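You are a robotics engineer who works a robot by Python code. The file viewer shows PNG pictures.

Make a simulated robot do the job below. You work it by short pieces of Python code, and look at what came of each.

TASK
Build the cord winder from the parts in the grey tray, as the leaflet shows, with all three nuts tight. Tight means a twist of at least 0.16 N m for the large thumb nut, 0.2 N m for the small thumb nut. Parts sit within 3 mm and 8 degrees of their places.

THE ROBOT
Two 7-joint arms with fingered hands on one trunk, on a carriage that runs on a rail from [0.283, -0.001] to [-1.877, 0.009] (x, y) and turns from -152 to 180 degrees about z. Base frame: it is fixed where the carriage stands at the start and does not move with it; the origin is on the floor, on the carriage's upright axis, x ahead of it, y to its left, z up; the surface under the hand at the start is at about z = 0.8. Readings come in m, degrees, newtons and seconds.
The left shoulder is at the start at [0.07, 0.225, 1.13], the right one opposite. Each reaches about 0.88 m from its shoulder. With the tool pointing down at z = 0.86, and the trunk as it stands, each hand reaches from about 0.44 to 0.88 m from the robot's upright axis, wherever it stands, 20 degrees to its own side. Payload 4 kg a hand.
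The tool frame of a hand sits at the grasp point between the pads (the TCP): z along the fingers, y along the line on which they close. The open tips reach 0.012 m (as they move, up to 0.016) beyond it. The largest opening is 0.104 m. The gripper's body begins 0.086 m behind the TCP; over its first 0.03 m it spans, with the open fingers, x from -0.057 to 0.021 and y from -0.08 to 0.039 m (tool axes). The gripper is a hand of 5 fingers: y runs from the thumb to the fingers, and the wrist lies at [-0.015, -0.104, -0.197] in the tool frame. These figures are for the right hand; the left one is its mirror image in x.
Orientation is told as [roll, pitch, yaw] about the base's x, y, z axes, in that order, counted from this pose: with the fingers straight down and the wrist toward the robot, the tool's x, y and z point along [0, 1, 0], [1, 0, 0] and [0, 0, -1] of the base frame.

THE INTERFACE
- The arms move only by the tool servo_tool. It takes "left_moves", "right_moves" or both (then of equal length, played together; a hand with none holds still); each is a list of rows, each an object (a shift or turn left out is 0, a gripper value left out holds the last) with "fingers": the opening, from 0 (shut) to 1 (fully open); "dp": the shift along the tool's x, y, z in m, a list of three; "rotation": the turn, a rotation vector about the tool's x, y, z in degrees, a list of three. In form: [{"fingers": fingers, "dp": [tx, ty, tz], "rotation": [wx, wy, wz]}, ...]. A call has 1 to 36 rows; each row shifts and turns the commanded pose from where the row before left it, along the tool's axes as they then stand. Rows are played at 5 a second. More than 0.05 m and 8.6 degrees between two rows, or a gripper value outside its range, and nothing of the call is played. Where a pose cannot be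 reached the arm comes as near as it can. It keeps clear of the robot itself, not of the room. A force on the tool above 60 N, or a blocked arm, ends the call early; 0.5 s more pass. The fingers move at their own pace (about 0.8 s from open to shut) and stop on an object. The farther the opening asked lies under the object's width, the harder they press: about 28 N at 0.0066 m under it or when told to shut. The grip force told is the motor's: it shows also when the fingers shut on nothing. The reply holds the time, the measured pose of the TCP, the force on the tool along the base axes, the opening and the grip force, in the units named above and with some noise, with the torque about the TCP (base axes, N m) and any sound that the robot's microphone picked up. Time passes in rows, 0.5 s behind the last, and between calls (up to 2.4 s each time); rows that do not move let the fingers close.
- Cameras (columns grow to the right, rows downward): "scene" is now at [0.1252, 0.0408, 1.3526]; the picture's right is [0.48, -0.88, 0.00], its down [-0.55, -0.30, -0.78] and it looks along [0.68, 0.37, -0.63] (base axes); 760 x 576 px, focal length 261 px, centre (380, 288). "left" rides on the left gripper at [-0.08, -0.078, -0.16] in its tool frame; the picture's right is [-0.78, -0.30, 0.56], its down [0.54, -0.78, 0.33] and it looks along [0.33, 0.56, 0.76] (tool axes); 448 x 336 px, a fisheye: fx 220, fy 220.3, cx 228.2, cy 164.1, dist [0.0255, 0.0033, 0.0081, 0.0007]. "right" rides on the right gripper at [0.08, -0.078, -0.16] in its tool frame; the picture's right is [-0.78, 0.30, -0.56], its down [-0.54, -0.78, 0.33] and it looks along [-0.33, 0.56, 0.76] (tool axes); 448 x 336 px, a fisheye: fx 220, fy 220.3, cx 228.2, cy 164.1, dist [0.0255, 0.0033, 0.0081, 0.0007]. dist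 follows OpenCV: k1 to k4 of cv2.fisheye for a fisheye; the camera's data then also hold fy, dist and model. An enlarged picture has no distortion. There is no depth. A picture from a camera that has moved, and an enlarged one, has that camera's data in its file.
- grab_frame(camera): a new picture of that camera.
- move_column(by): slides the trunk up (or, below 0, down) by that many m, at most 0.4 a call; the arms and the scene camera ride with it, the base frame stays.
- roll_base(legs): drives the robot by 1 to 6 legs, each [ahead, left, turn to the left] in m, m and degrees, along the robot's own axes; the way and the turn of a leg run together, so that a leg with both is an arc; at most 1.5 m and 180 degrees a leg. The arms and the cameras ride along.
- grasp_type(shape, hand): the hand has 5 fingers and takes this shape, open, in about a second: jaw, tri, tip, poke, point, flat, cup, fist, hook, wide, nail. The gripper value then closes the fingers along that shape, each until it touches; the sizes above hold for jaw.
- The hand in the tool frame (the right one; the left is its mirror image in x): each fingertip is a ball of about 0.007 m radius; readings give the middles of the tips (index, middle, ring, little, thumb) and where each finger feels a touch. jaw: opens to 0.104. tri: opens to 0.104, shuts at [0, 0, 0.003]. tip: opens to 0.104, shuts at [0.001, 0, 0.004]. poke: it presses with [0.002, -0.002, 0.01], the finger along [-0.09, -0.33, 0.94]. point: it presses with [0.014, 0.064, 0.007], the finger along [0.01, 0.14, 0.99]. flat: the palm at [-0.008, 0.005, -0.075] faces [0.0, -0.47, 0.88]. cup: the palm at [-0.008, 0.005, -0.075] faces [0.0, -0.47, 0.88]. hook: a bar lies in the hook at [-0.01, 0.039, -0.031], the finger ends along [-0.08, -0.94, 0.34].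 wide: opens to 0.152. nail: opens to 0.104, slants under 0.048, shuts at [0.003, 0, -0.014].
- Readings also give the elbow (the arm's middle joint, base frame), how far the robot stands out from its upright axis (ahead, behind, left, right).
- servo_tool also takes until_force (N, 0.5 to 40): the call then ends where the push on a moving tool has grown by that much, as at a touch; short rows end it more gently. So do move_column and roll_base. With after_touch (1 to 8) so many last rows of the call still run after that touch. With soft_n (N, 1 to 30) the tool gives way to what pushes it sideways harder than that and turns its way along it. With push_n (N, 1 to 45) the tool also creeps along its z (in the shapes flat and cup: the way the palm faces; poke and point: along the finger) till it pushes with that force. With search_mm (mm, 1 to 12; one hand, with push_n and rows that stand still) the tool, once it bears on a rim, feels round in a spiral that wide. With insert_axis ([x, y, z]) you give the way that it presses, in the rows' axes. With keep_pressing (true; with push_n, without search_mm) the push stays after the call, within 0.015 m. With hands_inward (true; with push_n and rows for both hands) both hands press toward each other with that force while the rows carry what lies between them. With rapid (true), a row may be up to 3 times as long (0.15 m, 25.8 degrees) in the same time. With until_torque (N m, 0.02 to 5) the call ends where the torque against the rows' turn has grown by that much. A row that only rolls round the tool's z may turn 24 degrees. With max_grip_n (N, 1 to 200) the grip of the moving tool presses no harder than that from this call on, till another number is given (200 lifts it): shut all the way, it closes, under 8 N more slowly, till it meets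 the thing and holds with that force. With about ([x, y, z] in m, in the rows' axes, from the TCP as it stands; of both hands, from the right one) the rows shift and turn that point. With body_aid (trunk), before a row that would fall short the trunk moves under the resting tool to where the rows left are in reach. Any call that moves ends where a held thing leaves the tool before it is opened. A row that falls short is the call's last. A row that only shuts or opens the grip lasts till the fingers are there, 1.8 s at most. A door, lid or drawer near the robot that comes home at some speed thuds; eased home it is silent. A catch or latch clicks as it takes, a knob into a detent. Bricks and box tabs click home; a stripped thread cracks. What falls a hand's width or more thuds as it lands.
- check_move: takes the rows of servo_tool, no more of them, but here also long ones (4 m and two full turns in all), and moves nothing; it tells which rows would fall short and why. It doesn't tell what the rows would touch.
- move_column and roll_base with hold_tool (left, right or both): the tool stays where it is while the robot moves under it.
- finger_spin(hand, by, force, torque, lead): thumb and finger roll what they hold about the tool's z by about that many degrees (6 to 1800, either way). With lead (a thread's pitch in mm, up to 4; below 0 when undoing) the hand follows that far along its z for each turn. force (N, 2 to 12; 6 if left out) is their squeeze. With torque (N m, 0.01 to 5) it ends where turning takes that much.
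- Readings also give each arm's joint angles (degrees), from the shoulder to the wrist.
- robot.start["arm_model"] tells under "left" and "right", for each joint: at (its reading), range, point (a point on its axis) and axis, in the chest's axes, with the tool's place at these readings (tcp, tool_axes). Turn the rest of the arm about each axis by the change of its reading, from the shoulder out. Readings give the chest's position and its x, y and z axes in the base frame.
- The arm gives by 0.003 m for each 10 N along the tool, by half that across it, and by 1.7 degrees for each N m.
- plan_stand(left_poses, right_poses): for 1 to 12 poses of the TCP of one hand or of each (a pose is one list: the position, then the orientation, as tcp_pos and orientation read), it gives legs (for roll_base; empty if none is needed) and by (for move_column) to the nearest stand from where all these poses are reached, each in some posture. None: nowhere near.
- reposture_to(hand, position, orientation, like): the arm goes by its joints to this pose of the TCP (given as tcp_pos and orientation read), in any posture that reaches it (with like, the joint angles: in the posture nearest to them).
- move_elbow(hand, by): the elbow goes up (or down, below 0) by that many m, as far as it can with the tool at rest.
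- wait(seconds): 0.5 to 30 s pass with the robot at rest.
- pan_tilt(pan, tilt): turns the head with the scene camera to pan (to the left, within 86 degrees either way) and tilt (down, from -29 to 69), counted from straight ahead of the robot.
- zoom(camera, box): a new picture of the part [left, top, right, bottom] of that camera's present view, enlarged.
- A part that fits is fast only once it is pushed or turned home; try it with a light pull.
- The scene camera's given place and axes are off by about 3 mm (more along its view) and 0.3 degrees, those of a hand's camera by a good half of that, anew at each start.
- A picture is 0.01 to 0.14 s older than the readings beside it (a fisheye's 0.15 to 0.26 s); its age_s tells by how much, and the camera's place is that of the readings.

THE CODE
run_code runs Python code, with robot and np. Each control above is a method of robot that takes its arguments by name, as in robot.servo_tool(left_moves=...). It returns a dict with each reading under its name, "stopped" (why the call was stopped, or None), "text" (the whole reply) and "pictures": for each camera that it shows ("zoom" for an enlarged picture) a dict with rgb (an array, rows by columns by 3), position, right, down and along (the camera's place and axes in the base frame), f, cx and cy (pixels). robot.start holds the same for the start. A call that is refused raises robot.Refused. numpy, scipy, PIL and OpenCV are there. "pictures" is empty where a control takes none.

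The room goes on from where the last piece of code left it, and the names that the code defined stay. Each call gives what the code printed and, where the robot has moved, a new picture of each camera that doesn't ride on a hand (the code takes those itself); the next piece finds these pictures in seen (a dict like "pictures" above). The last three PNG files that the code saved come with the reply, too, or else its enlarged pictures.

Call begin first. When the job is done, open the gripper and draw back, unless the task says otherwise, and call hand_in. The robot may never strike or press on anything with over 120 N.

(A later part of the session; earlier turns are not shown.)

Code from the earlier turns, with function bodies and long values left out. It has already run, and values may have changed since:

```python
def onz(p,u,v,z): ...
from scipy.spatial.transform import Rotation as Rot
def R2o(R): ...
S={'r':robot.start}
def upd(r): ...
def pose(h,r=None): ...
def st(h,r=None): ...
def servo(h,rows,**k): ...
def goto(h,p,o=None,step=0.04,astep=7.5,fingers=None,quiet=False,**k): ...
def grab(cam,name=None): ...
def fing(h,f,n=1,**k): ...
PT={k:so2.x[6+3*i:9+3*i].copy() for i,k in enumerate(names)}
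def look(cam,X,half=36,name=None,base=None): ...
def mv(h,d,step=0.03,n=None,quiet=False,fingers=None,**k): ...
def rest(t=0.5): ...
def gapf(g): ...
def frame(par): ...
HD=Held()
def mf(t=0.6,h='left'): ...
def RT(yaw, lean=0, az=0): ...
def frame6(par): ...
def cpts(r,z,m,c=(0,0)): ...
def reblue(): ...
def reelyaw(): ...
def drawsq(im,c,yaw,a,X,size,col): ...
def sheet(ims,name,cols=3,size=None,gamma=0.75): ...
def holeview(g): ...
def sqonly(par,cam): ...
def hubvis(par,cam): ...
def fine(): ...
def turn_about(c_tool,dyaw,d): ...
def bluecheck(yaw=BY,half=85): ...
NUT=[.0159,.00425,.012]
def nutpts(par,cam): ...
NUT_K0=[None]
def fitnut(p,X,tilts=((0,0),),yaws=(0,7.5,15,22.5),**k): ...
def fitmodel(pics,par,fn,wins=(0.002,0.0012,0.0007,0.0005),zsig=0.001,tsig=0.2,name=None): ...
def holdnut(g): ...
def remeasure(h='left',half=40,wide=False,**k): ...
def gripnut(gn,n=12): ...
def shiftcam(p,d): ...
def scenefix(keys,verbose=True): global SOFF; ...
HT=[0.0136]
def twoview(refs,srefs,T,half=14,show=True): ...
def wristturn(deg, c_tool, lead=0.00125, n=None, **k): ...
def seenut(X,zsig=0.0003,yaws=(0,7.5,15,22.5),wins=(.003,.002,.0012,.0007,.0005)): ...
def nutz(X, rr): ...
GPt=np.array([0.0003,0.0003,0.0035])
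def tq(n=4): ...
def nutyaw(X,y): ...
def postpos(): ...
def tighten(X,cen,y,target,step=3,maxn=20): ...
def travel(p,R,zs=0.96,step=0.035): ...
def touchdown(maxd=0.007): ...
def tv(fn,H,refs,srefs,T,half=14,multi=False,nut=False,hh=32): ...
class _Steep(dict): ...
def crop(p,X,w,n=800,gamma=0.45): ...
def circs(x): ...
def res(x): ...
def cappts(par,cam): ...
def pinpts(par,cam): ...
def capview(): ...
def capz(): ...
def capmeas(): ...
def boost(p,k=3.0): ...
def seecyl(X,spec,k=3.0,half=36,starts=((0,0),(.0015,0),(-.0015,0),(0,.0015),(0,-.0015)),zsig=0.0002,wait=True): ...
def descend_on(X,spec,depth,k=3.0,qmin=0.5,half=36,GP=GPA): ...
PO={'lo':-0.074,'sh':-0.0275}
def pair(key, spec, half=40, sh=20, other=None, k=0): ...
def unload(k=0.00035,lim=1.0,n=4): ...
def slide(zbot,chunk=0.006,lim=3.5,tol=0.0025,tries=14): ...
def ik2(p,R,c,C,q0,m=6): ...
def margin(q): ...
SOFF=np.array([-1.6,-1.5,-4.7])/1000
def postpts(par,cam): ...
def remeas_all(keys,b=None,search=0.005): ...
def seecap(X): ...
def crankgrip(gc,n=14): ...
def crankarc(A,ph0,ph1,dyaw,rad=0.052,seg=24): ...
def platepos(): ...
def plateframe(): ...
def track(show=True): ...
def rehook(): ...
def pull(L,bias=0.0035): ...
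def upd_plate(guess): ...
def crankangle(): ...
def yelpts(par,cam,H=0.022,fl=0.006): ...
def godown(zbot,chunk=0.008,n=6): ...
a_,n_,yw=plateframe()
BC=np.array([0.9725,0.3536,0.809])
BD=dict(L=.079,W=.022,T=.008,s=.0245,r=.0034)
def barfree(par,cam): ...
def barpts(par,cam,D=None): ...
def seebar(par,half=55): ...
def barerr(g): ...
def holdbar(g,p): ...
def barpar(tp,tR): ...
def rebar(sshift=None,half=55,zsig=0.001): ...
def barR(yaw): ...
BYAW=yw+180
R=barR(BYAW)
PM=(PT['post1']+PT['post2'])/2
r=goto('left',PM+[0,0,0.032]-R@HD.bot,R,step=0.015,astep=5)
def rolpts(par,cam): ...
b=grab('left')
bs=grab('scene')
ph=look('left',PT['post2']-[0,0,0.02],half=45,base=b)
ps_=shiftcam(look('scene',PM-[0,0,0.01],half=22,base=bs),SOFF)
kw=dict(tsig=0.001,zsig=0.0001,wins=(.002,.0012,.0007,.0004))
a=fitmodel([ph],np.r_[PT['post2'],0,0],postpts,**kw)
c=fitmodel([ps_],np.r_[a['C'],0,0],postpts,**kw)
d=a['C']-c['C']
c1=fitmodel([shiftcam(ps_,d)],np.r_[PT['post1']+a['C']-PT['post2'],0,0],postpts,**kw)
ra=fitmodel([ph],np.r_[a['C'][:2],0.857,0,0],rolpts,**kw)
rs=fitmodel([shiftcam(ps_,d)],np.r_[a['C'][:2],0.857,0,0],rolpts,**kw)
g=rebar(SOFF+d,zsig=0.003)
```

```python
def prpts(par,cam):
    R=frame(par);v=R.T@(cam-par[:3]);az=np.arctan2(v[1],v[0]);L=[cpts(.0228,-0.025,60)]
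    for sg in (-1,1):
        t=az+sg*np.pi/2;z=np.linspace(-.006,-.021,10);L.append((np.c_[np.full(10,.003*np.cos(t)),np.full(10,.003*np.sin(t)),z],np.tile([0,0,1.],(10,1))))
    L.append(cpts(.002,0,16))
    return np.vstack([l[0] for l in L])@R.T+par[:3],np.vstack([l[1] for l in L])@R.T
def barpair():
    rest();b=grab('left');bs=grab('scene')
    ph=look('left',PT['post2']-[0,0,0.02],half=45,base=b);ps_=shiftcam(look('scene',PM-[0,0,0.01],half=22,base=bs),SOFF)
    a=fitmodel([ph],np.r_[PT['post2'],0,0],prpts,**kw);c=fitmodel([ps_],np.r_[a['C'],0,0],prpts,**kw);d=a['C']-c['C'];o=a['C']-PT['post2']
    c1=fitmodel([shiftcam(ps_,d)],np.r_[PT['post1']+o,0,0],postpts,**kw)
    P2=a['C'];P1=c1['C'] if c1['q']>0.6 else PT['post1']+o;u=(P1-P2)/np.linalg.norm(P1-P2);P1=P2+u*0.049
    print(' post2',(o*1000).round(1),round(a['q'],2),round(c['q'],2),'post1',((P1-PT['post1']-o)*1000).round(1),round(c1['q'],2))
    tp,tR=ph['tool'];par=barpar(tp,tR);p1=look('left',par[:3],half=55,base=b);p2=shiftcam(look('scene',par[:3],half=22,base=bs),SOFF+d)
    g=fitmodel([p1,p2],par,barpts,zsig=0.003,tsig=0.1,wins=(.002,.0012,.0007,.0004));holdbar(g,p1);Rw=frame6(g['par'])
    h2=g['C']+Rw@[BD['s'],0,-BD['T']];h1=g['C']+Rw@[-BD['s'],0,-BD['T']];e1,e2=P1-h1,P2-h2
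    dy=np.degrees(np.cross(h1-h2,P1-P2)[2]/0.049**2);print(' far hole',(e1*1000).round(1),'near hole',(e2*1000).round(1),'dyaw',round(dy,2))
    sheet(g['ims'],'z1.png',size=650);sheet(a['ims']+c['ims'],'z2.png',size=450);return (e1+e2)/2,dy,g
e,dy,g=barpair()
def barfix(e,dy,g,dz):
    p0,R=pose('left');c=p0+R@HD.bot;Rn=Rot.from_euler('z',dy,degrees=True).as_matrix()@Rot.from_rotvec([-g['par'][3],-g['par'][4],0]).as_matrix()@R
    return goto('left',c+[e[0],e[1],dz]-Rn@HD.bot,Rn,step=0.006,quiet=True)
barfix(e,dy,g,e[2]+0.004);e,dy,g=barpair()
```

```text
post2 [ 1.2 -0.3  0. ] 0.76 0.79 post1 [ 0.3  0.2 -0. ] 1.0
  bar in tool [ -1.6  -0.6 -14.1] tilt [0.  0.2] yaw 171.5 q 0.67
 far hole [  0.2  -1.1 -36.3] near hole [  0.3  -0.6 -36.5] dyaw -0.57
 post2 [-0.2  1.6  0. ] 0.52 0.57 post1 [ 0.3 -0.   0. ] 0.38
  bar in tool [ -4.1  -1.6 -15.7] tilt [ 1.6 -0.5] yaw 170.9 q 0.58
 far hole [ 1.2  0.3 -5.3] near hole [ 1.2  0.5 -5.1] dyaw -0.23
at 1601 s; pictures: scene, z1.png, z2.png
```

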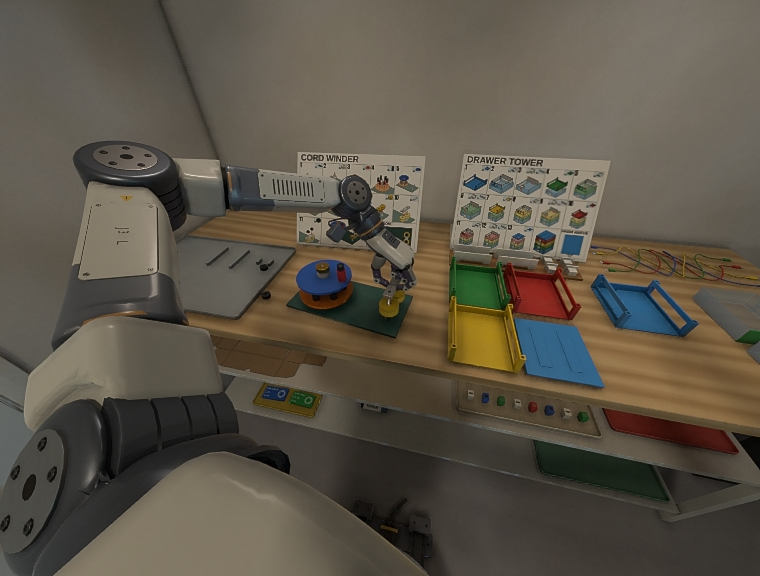

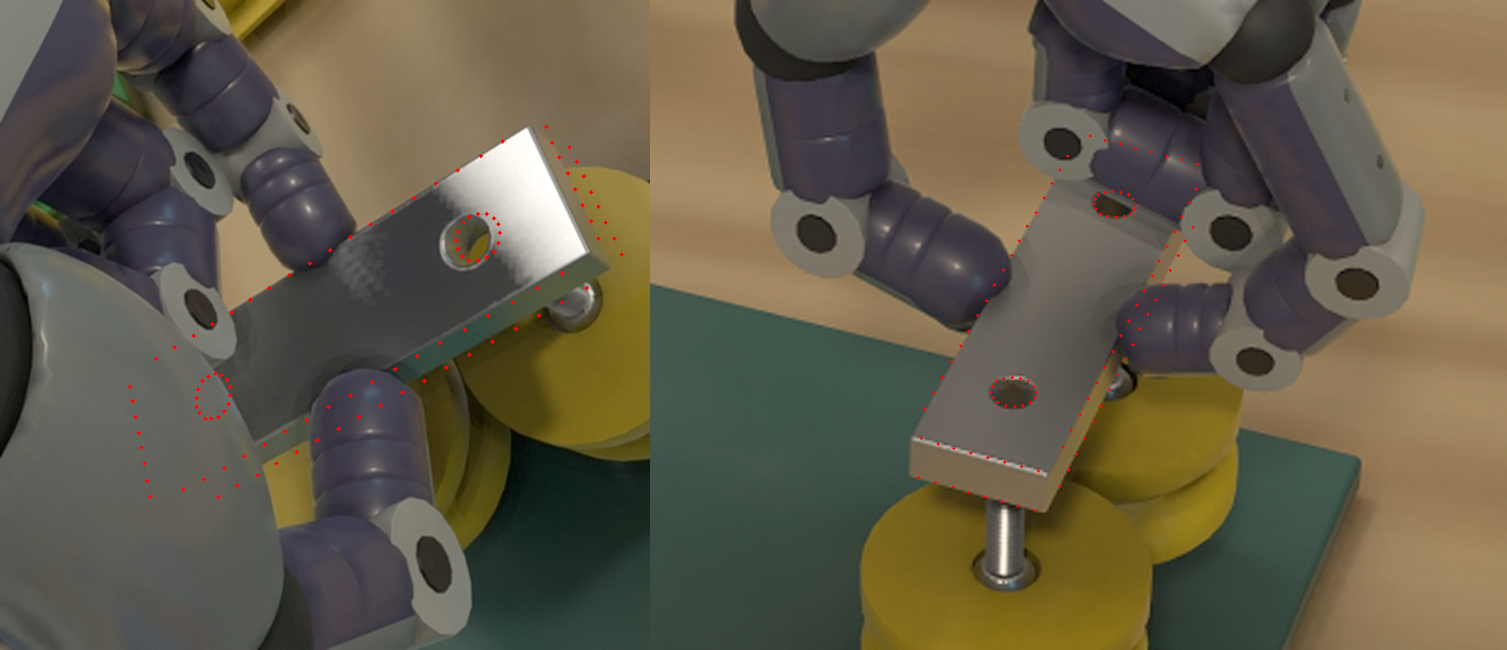

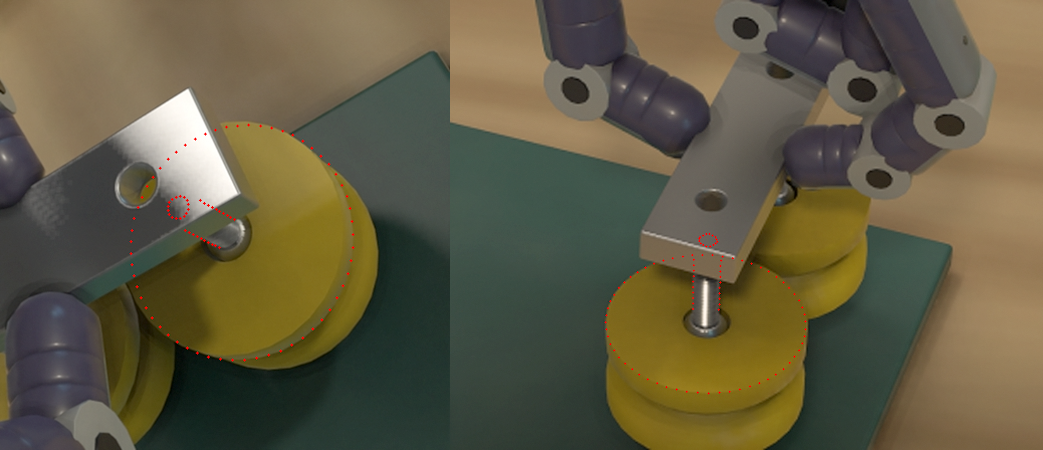

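```python
def prpts(par,cam):
    R=frame(par);v=R.T@(cam-par[:3]);az=np.arctan2(v[1],v[0]);L=[cpts(.0228,-0.025,60),cpts(.0054,-0.025,16)]
    def arc(r,z,a0,a1,m):
        th=az+np.linspace(a0,a1,m);L.append((np.c_[r*np.cos(th),r*np.sin(th),np.full(m,z)],np.c_[-np.sin(th),np.cos(th),0*th]))
    arc(.0228,-0.025-0.0072,-1.2,1.2,20);arc(.0228,-0.047,-1.35,1.35,26)
    for sg in (-1,1):
        t=az+sg*np.pi/2;z=np.linspace(-.012,-.021,6);L.append((np.c_[np.full(6,.003*np.cos(t)),np.full(6,.003*np.sin(t)),z],np.tile([0,0,1.],(6,1))))
    return np.vstack([l[0] for l in L])@R.T+par[:3],np.vstack([l[1] for l in L])@R.T
def msfit(pics,X,fn,ds=((0,0),(.0012,0),(-.0012,0),(0,.0012),(0,-.0012)),**k):
    best=None
    for d in ds:
        g=fitmodel(pics,np.r_[X[0]+d[0],X[1]+d[1],X[2:]],fn,**k)
        if best is None or g['q']>best['q']: best=g
    return best
kw2=dict(tsig=0.001,zsig=0.0001,wins=(.0012,.0007,.0004))
HD.top=np.array([-1.6,-0.6,-14.1])/1000
def barpair():
    rest();b=grab('left');bs=grab('scene')
    ph=look('left',PT['post2']-[0,0,0.02],half=45,base=b);ps_=shiftcam(look('scene',PM-[0,0,0.01],half=22,base=bs),SOFF)
    a=msfit([ph],np.r_[PT['post2']+[.001,0,0],0,0],prpts,**kw2);c=msfit([ps_],np.r_[PT['post2']+[.0005,0,0],0,0],prpts,**kw2);d=a['C']-c['C'];o=a['C']-PT['post2']
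    P2=a['C'];P1=P2+0.049*np.array([np.cos(np.radians(-9.1)),np.sin(np.radians(-9.1)),0])
    print(' post2',(o*1000).round(1),round(a['q'],2),round(c['q'],2),'d',(d*1000).round(1))
    tp,tR=ph['tool'];par=barpar(tp,tR);p1=look('left',par[:3],half=55,base=b);p2=shiftcam(look('scene',par[:3],half=22,base=bs),SOFF+d)
    g=msfit([p1,p2],par,barpts,zsig=0.003,tsig=0.1,wins=(.0012,.0007,.0004));holdbar(g,p1);Rw=frame6(g['par'])
    h2=g['C']+Rw@[BD['s'],0,-BD['T']];h1=g['C']+Rw@[-BD['s'],0,-BD['T']];e1,e2=P1-h1,P2-h2
    dy=np.degrees(np.cross(h1-h2,P1-P2)[2]/0.049**2);print(' far hole',(e1*1000).round(1),'near hole',(e2*1000).round(1),'dyaw',round(dy,2))
    sheet(g['ims'],'z1.png',size=650);sheet(a['ims']+c['ims'],'z2.png',size=450);return (e1+e2)/2,dy,g
e,dy,g=barpair()
```

```text
post2 [ 0.8 -0.1  0. ] 0.72 0.76 d [-0.1  0.4  0. ]
  bar in tool [ -1.7  -0.6 -14.6] tilt [ 2.  -0.6] yaw 171.0 q 0.66
 far hole [-0.  0. -4.] near hole [ 0.   0.1 -3.7] dyaw -0.07
at 1602 s; pictures: scene, z1.png, z2.png
```

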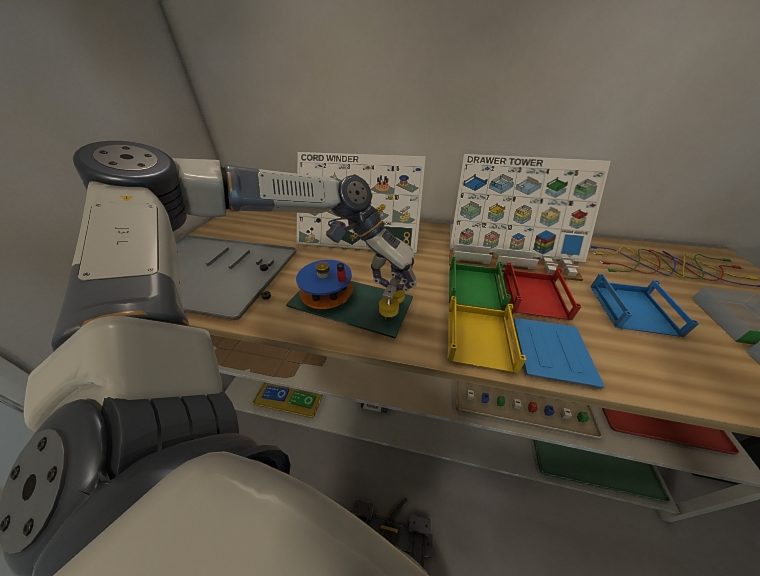

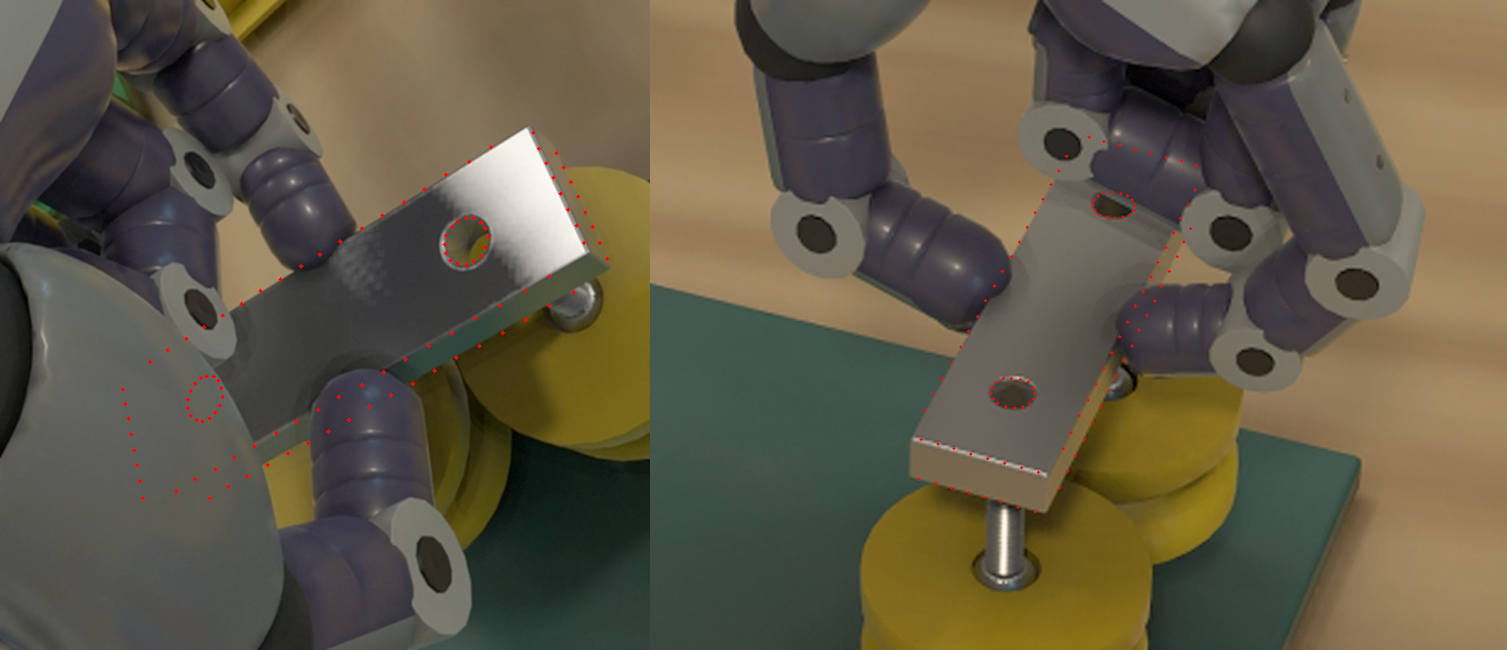

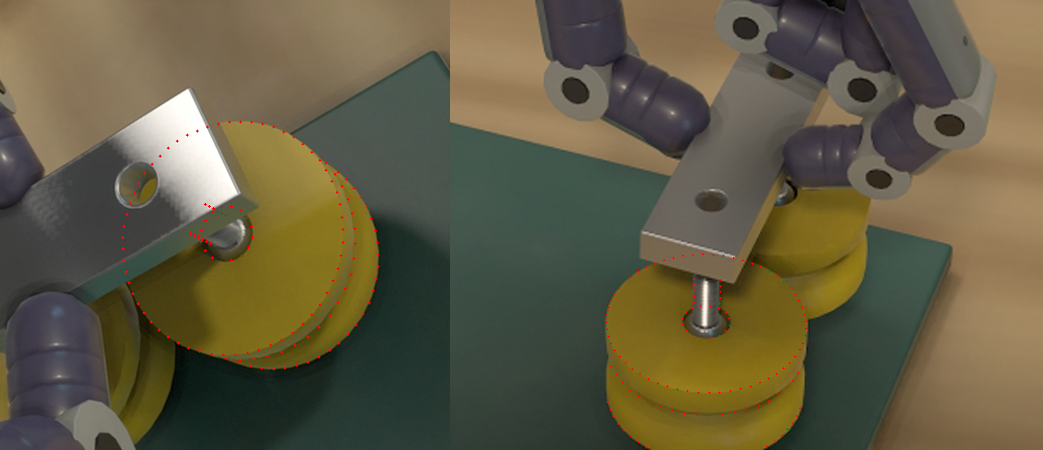

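```python
r=mv('left',[0,0,-0.012],step=0.0008,until_force=2);print(mf(),S['r'].get('left_touch'))
sheet([look('left',PM,half=55),look('scene',PM,half=22)],'z1.png',size=650)
```

```text
left t=1605.2 p=[0.7554, 0.06, 0.8694] o=[-0.7, -0.1, -98.9] F=[-0.4, 0.2, -0.3] T=[-0.05, -0.04, -0.02] gap=0.0176 ff=6.7 stop=None
[-0.23 -0.02 -0.64] [[0.0, 0.0094, -0.0115], None, None, None, [-0.0009, -0.011, -0.0135]]
at 1606 s; pictures: scene, z1.png
```

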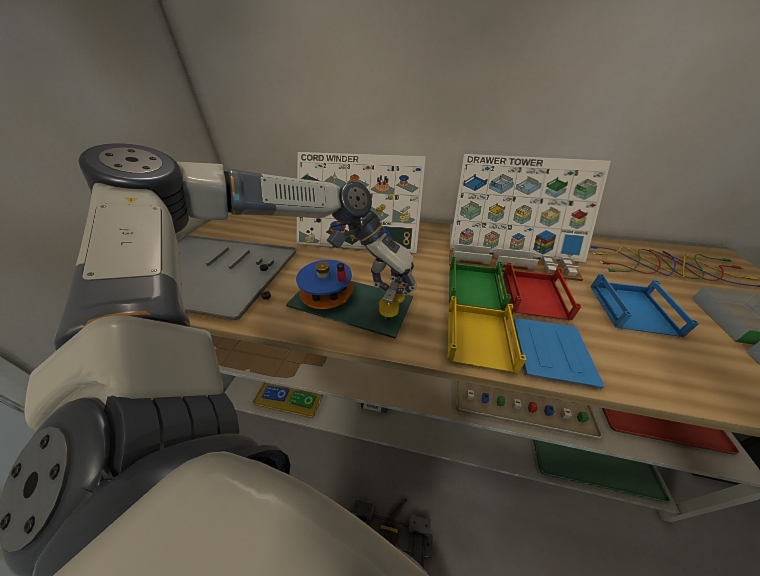

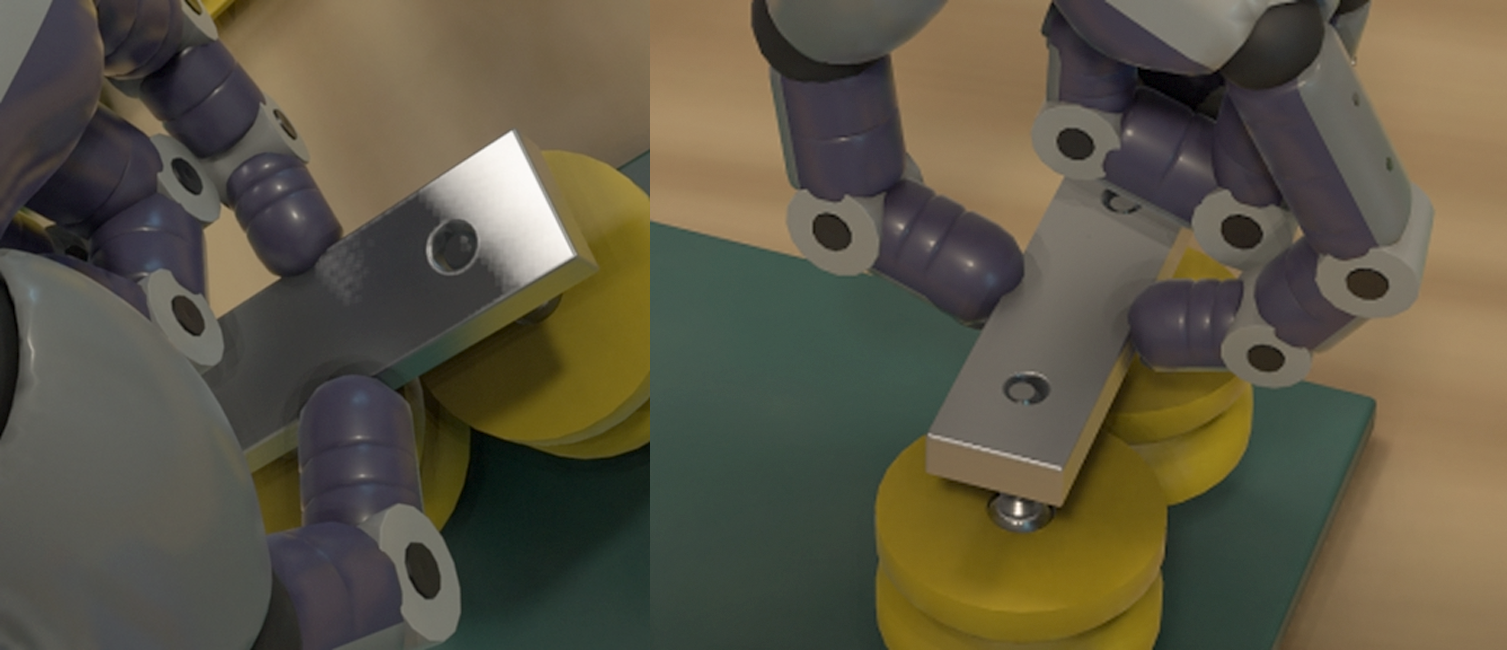

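```python
for i in range(4):
    r=mv('left',[0,0,-0.007],step=0.001,until_force=2);F=mf();tp,tR=pose('left');zb=(tp+tR@HD.bot)[2];print(round(zb,4),F,S['r'].get('left_touch'))
    if r['stopped'] or F[2]>1: break
sheet([look('left',PM-[0,0,.015],half=55),look('scene',PM-[0,0,.015],half=22)],'z0.png',size=500)
if zb<0.862:
    mv('left',[0,0,0.0005],quiet=True)
    r=fing('left',gapf(0.034));print(mf(),S['r'].get('left_touch'))
    r=mv('left',[0,0,0.03],step=0.003,until_force=3);assert not r['stopped']
    mv('left',[0,0,0.04],step=0.012);rest()
    sheet([look('left',PM-[0,0,.015],half=45),look('scene',PM-[0,0,.02],half=18)],'z1.png',size=650)
```

```text
left t=1607.5 p=[0.7561, 0.0607, 0.8629] o=[-0.7, -0.1, -98.9] F=[0.3, 0.2, -0.5] T=[0.0, -0.01, -0.02] gap=0.0176 ff=7.1 stop=None
0.8691 [ 0.12  0.31 -0.54] [[0.0002, 0.0091, -0.0109], None, None, None, [-0.0004, -0.0119, -0.0136]]
left t=1610.0 p=[0.7542, 0.0606, 0.8539] o=[-0.7, 0.0, -98.9] F=[-0.1, 0.1, -0.5] T=[-0.05, 0.01, 0.02] gap=0.0176 ff=6.9 stop=None
0.8604 [-0.02 -0.25 -0.07] [[0.0, 0.0103, -0.011], None, None, None, [-0.0009, -0.0116, -0.0131]]
left t=1612.2 p=[0.7554, 0.0599, 0.8517] o=[-0.7, 0.0, -98.9] F=[-0.3, -0.7, 0.4] T=[0.0, 0.01, 0.03] gap=0.0176 ff=6.6 stop=stopped in row 6 (left hand): the force on the tool changed by as much as was asked; the commanded pose now lies on the row's line, as far along as the tool got
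0.8583 [-0.24  0.22 -0.27] [[-0.0015, 0.0105, -0.0108], None, None, None, [-0.001, -0.0119, -0.0129]]
[0.2  0.27 0.3 ] None
left t=1618.0 p=[0.7562, 0.0599, 0.8829] o=[-0.7, -0.1, -98.9] F=[-0.4, -0.7, 0.5] T=[0.0, 0.0, 0.0] gap=0.0348 ff=0.1 stop=None
left t=1619.2 p=[0.7564, 0.0586, 0.9229] o=[-0.7, -0.1, -98.9] F=[0.1, -0.3, 0.5] T=[0.0, -0.01, 0.0] gap=0.0348 ff=0.0 stop=None
at 1620 s; pictures: scene, z0.png, z1.png
```

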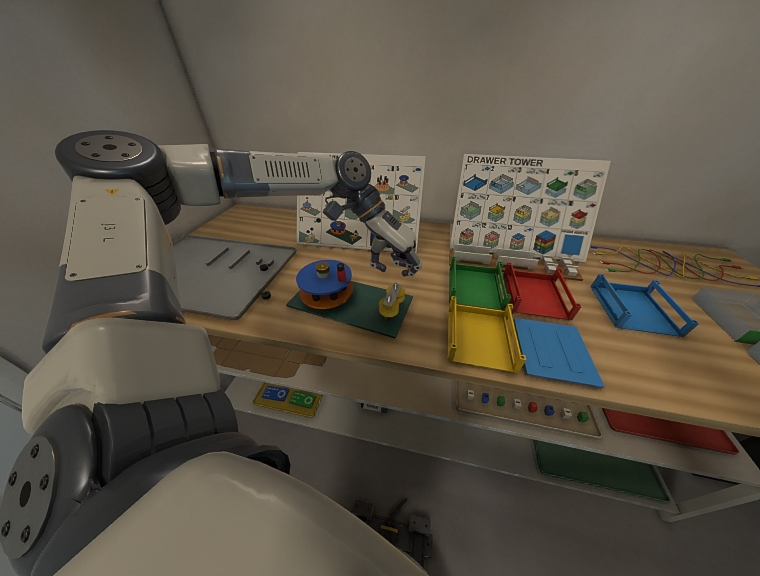

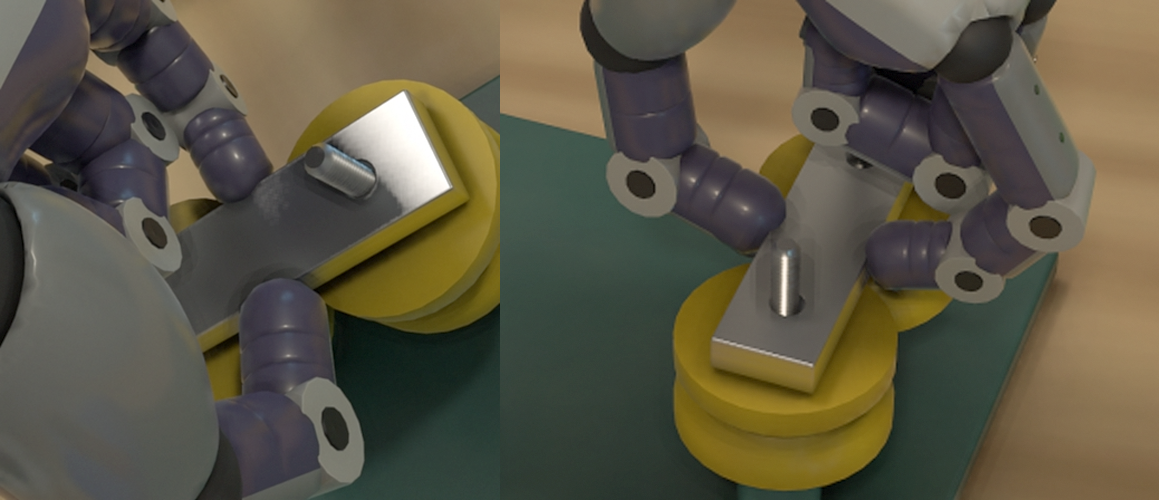

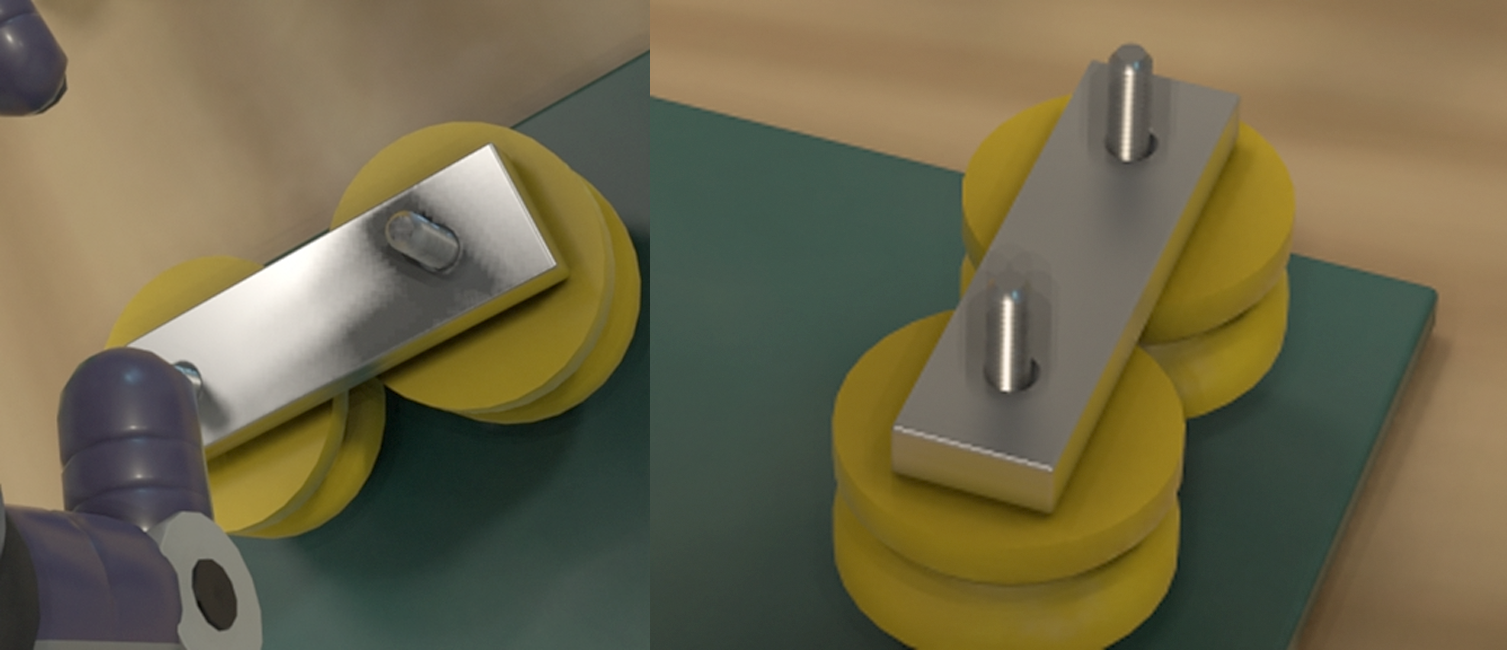

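```python
mv('left',[0,0,0.06],step=0.02,quiet=True)
r=upd(robot.grasp_type(shape='tri',hand='left'));rest(1.0);fing('left',gapf(0.034))
r=goto('left',[0.78,0.10,0.985],RT(-45),step=0.025);rest();b=grab('left')
ph=look('left',PM-[0,0,.015],half=45,base=b);gb=msfit([ph],np.r_[PM[:2],0.8675,0,0,np.radians(-9.1)],barpts,zsig=0.002,tsig=0.01,wins=(.002,.0012,.0007,.0004));print('bar',gb['C'].round(4),gb['q'])
r=goto('left',[0.77,0.38,0.985],RT(0),step=0.025);print(r['left_elbow'],r['left_joint angles'])
r=goto('left',PT['nut2']+[0,0,0.10],RT(0),step=0.02);print(r['left_elbow'],r['left_joint angles']);assert r['left_elbow'][2]>0.92
r=goto('left',PT['nut2']+[0,0,0.05],RT(0),step=0.015);print(r['left_elbow'],r['left_joint angles']);rest()
ph=look('left',PT['nut2'],half=30);ps_=shiftcam(look('scene',PT['nut2']-[0,0,0.005],half=9),SOFF);sheet([ph,ps_],'z1.png',size=700,gamma=0.5)
```

```text
left t=1626.9 p=[0.7809, 0.0998, 0.9864] o=[-0.4, -0.2, -45.2] F=[-0.8, -0.1, -0.3] T=[0.0, -0.02, -0.02] gap=0.0338 ff=0.1 stop=None
bar [0.7551 0.0604 0.8665] 0.8090909090909091
left t=1630.3 p=[0.7664, 0.3801, 0.9858] o=[0.1, 0.0, 0.3] F=[0.4, -0.3, 0.7] T=[-0.03, -0.02, -0.01] gap=0.0338 ff=0.1 stop=None
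[0.463, 0.4591, 0.9392] [-0.3, 66.3, 48.3, 107.8, 59.3, -105.3, 15.5]
left t=1631.5 p=[0.7463, 0.4026, 0.9134] o=[0.2, 0.0, 0.3] F=[-0.6, 1.1, 0.0] T=[0.02, 0.0, -0.03] gap=0.0338 ff=0.1 stop=None
[0.4202, 0.4469, 0.8795] [-10.2, 54.8, 56.0, 111.9, 54.4, -101.1, 8.5]
Traceback (most recent call last):
  File "code206", line 6, in <module>
    r=goto('left',PT['nut2']+[0,0,0.10],RT(0),step=0.02);print(r['left_elbow'],r['left_joint angles']);assert r['left_elbow'][2]>0.92
                                                                                                              ^^^^^^^^^^^^^^^^^^^^^^^
AssertionError
at 1632 s; pictures: scene, 3873_zoom.png
```

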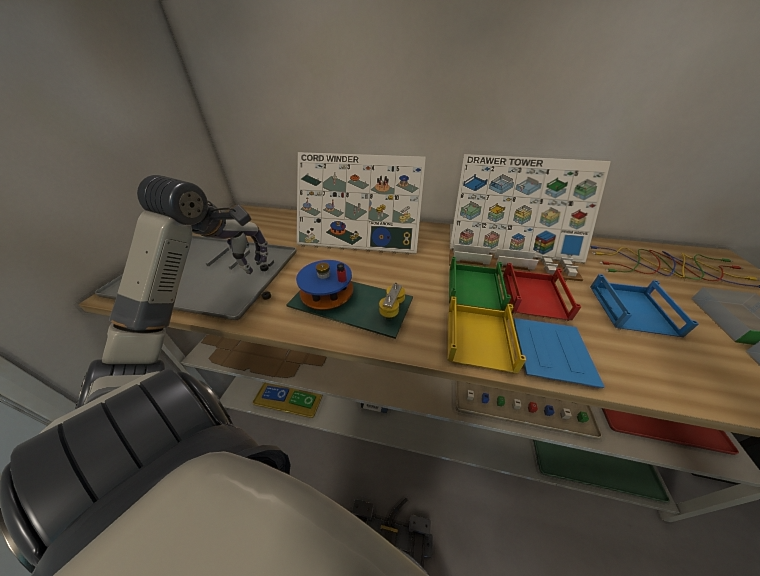

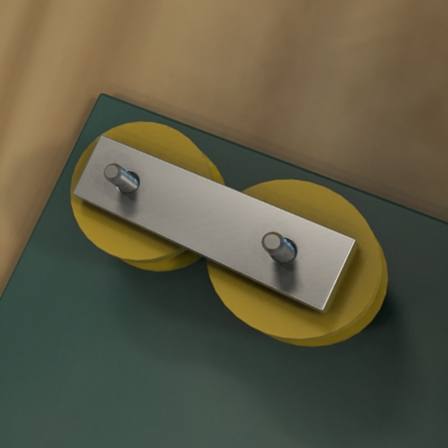

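```python
mv('left',[0,0,0.04],step=0.02,quiet=True)
for t_ in (10,10):
    r=upd(robot.roll_base(legs=[[0,0,t_]],hold_tool='left'));print(r['stopped'],r['robot x, y, heading'],r['left_tcp_pos'],r['left_elbow'],r['left_joint angles'])
upd(robot.pan_tilt(pan=24,tilt=42))
r=goto('left',PT['nut2']+[0,0,0.10],RT(0),step=0.02);print(r['left_elbow'],r['left_joint angles']);assert r['left_elbow'][2]>0.95
r=goto('left',PT['nut2']+[0,0,0.05],RT(0),step=0.015);print(r['left_elbow'],r['left_joint angles']);rest()
scenefix(['axle'])
ph=look('left',PT['nut2'],half=30);ps_=shiftcam(look('scene',PT['nut2']-[0,0,0.005],half=9),SOFF);sheet([ph,ps_],'z1.png',size=700,gamma=0.5)
```

```text
None [0.1658, -0.001, -14.2] [0.7471, 0.4042, 0.9549] [0.3879, 0.5185, 0.9835] [0.8, 75.1, 28.7, 106.7, 68.0, -88.0, 20.9]
None [0.166, 0.0019, -4.1] [0.746, 0.4046, 0.9541] [0.3416, 0.5242, 1.1876] [-21.1, 113.5, 19.1, 101.4, 93.2, -49.4, 30.0]
left t=1640.2 p=[0.7452, 0.4047, 0.912] o=[0.3, 0.1, 0.1] F=[-0.3, -0.1, -0.6] T=[-0.01, 0.01, -0.01] gap=0.0338 ff=0.0 stop=None
[0.3472, 0.5252, 1.1752] [-24.4, 112.2, 16.9, 103.6, 87.3, -44.4, 34.3]
left t=1641.4 p=[0.745, 0.4036, 0.8658] o=[-0.1, 0.0, -0.2] F=[1.0, 0.9, -0.3] T=[0.02, 0.02, 0.0] gap=0.0338 ff=0.0 stop=None
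[0.3589, 0.5248, 1.1661] [-30.3, 111.6, 15.9, 104.2, 81.7, -38.1, 38.4]
    axle [0.4 0.5] 0.89
  scene offset [-1.8 -2.3 -4.8] res [-0. -0. -0.]
at 1642 s; pictures: scene, z1.png
```

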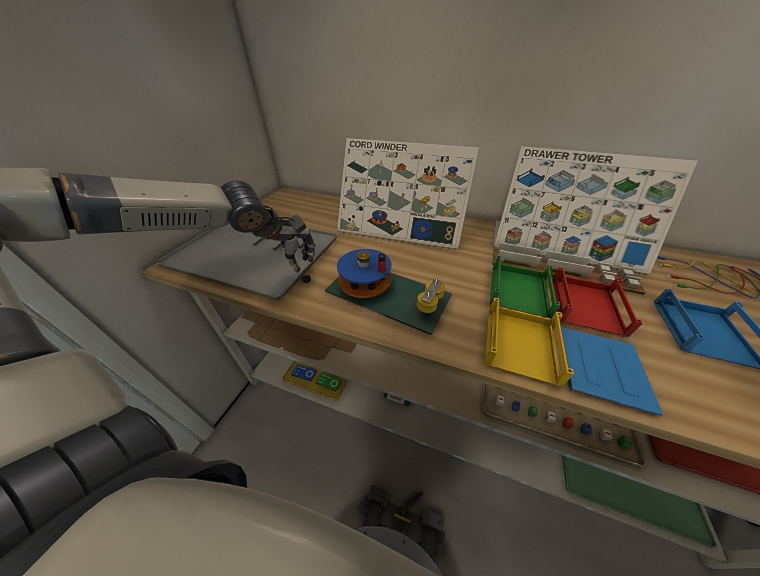

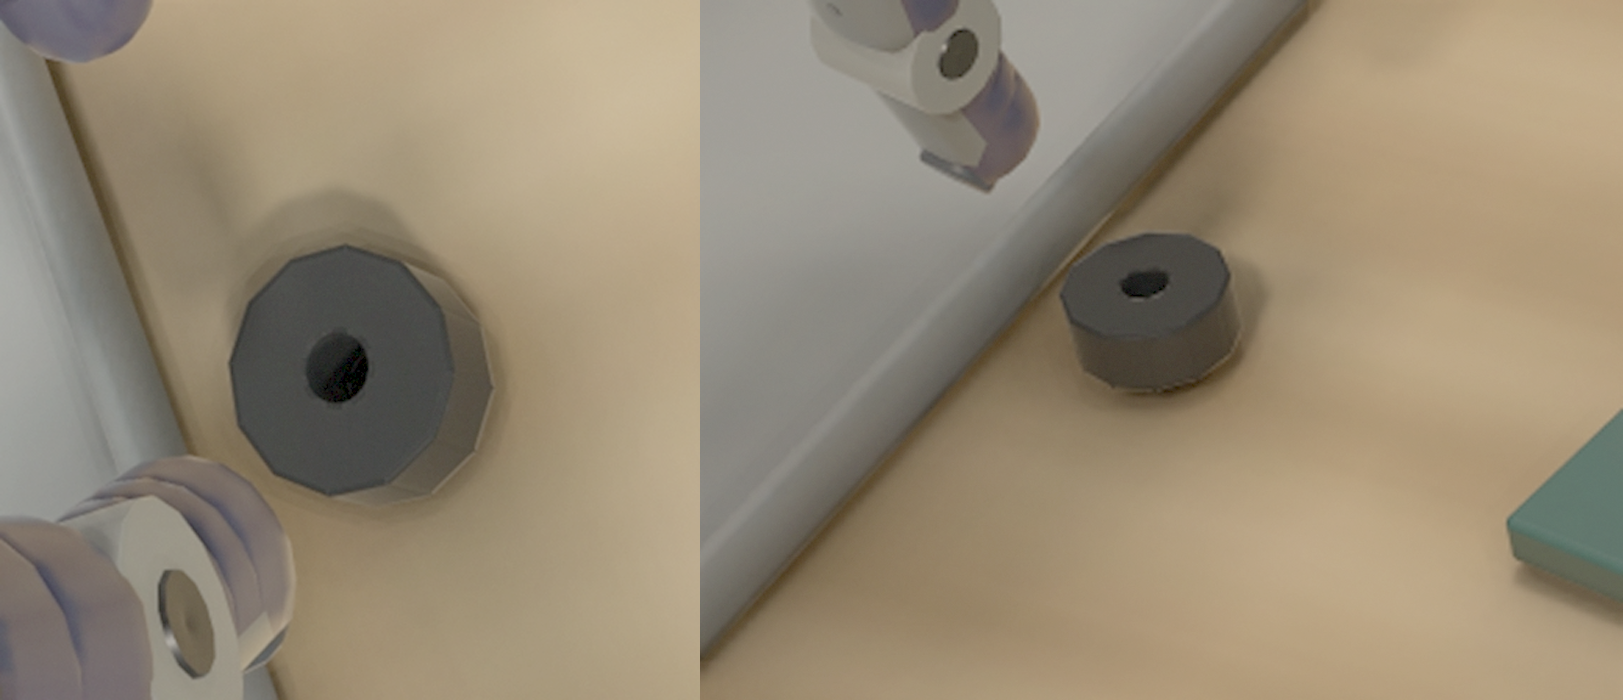

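```python
print('tray edge',onz(ph,185*448/700,440*448/700,0.803).round(4),onz(ph,60*448/700,70*448/700,0.803).round(4))
def gam(p,g=0.6):
    q=dict(p);q['rgb']=(255*(np.asarray(p['rgb'])/255.)**g).astype(np.uint8);return q
X0=onz(ph,338*448/700,368*448/700,0.815);res_=[]
for ap in (.0113,.0116,.0119):
  for h_ in (.010,.011,.012):
    NUT[:]=[ap,.0033,h_];g=fitnut(gam(ph),X0,zsig=0.0002,tsig=0.005);NUT_K0[0]=None
    g2=fitmodel([gam(ph),gam(ps_)],g['par'],nutpts,zsig=0.003,tsig=0.005,wins=(.002,.0012,.0007,.0004));res_.append((g2['q'],ap,h_,g2));print(ap,h_,round(g['q'],2),g2['C'].round(4),np.degrees(g2['par'][5]).round(1),round(g2['q'],2))
_,ap,h_,g2=max(res_,key=lambda t:t[0]);NUT[:]=[ap,.0033,h_];sheet(g2['ims'],'z1.png',size=700,gamma=.9)
```

```text
tray edge [0.7501 0.4272 0.803 ] [0.7954 0.4257 0.803 ]
0.0113 0.01 0.78 [0.7453 0.4034 0.8138] 16.7 0.73
0.0113 0.011 0.77 [0.7457 0.4047 0.8129] 15.1 0.73
0.0113 0.012 0.64 [0.7455 0.4046 0.8131] 14.5 0.66
0.0116 0.01 0.82 [0.7455 0.4047 0.8128] -14.1 0.69
0.0116 0.011 0.83 [0.7453 0.4045 0.8133] 13.8 0.7
0.0116 0.012 0.97 [0.7448 0.4041 0.8142] 15.1 0.77
0.0119 0.01 0.8 [0.7453 0.4043 0.8134] -4.9 0.72
0.0119 0.011 0.8 [0.7453 0.4045 0.813 ] 16.4 0.82
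0.0119 0.012 0.9 [0.7452 0.4044 0.8134] -15.0 0.78
at 1642 s; pictures: z1.png
```

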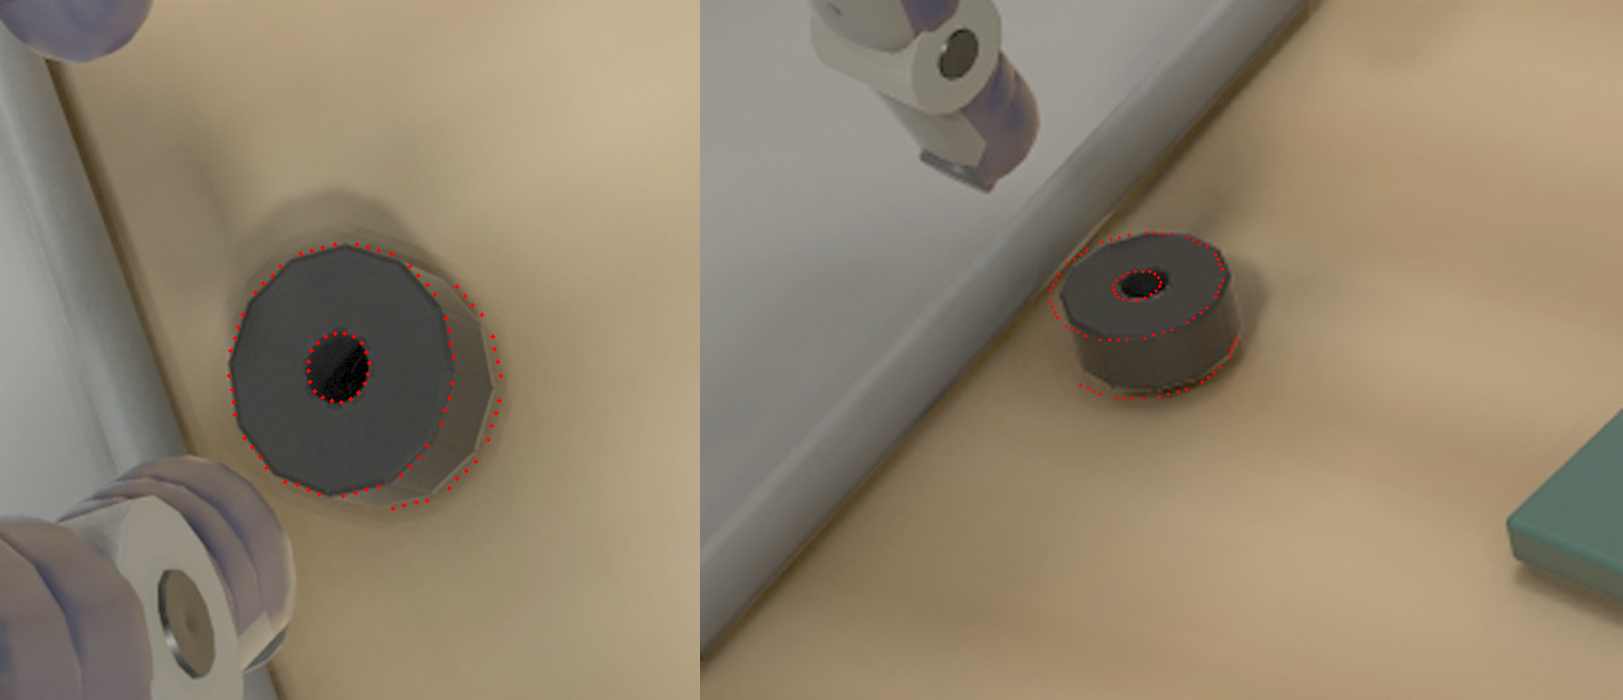

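```python
NUT[:]=[.0116,.0033,.011];HT[:]=[0.0136]
_look0=look
def seenut(X,zsig=0.0002,yaws=(0,7.5,15,22.5),wins=(.003,.002,.0012,.0007,.0005)):
    rest();p=gam(look('left',X,half=30));g=fitnut(p,X,yaws=yaws,zsig=zsig,tsig=0.005,wins=wins);tp,tR=p['tool'];g['e']=g['C']-(tp+tR@GPt)
    print('  nut',g['C'].round(4),'yaw',np.degrees(g['par'][5]).round(1),'q',round(g['q'],2),'rel',(g['e']*1000).round(1));return g
def ontonut(X,hy):
    goto('left',X+[0,0,0.03]-RT(hy)@GPt,RT(hy),step=0.012,quiet=True)
    gn=seenut(X,yaws=(hy,hy+7,hy-7));e=gn['e'];assert np.hypot(*e[:2])<0.005 and gn['q']>0.6;X=np.r_[gn['C'][:2],X[2]]
    mv('left',[e[0],e[1],e[2]+0.012],step=0.006,quiet=True)
    gn=seenut(X,yaws=(hy,));e=gn['e'];assert np.hypot(*e[:2])<0.003
    r=mv('left',[e[0],e[1],e[2]-0.002],step=0.002,until_force=3);assert not r['stopped']
    for i in range(2):
        gn=seenut(X,yaws=(hy,));e=gn['e']
        if np.hypot(*e[:2])<0.0006: break
        mv('left',[e[0],e[1],0],quiet=True)
    r=mv('left',[0,0,-0.006],step=0.0007,until_force=2.5);F=mf();print(F)
    mv('left',[0,0,0.0004+max(0,F[2])*0.0003],quiet=True)
    gn=seenut(X,yaws=(hy,));sheet(gn['ims']+[gam(look('scene',X,half=14))],'z1.png',size=600,gamma=.9);return gn
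PT['nut2']=np.array([0.7448,0.4038,0.8146]);gn=ontonut(PT['nut2'],-15)
```

```text
nut [0.7454 0.4032 0.8146] yaw -13.4 q 0.85 rel [  0.    0.7 -28.5]
  nut [0.7457 0.403  0.8146] yaw -14.8 q 0.82 rel [ -0.4   0.  -11.7]
left t=1647.5 p=[0.7437, 0.4025, 0.8147] o=[0.1, 0.1, -14.5] F=[-0.2, -0.6, 0.4] T=[0.0, 0.01, 0.0] gap=0.0338 ff=0.0 stop=None
  nut [0.7441 0.4026 0.8145] yaw -15.1 q 0.9 rel [-0.3  0.1  2.7]
left t=1650.4 p=[0.7432, 0.4032, 0.8121] o=[0.1, 0.1, -14.5] F=[0.9, 0.4, -0.2] T=[0.01, 0.04, -0.04] gap=0.0338 ff=0.0 stop=stopped in row 9 (left hand): the force on the tool changed by as much as was asked; the commanded pose now lies on the row's line, as far along as the tool got
[-0.09  0.25  0.43]
  nut [0.7449 0.4038 0.8146] yaw -14.7 q 0.86 rel [-0.   0.6  5.7]
at 1652 s; pictures: scene, z1.png
```

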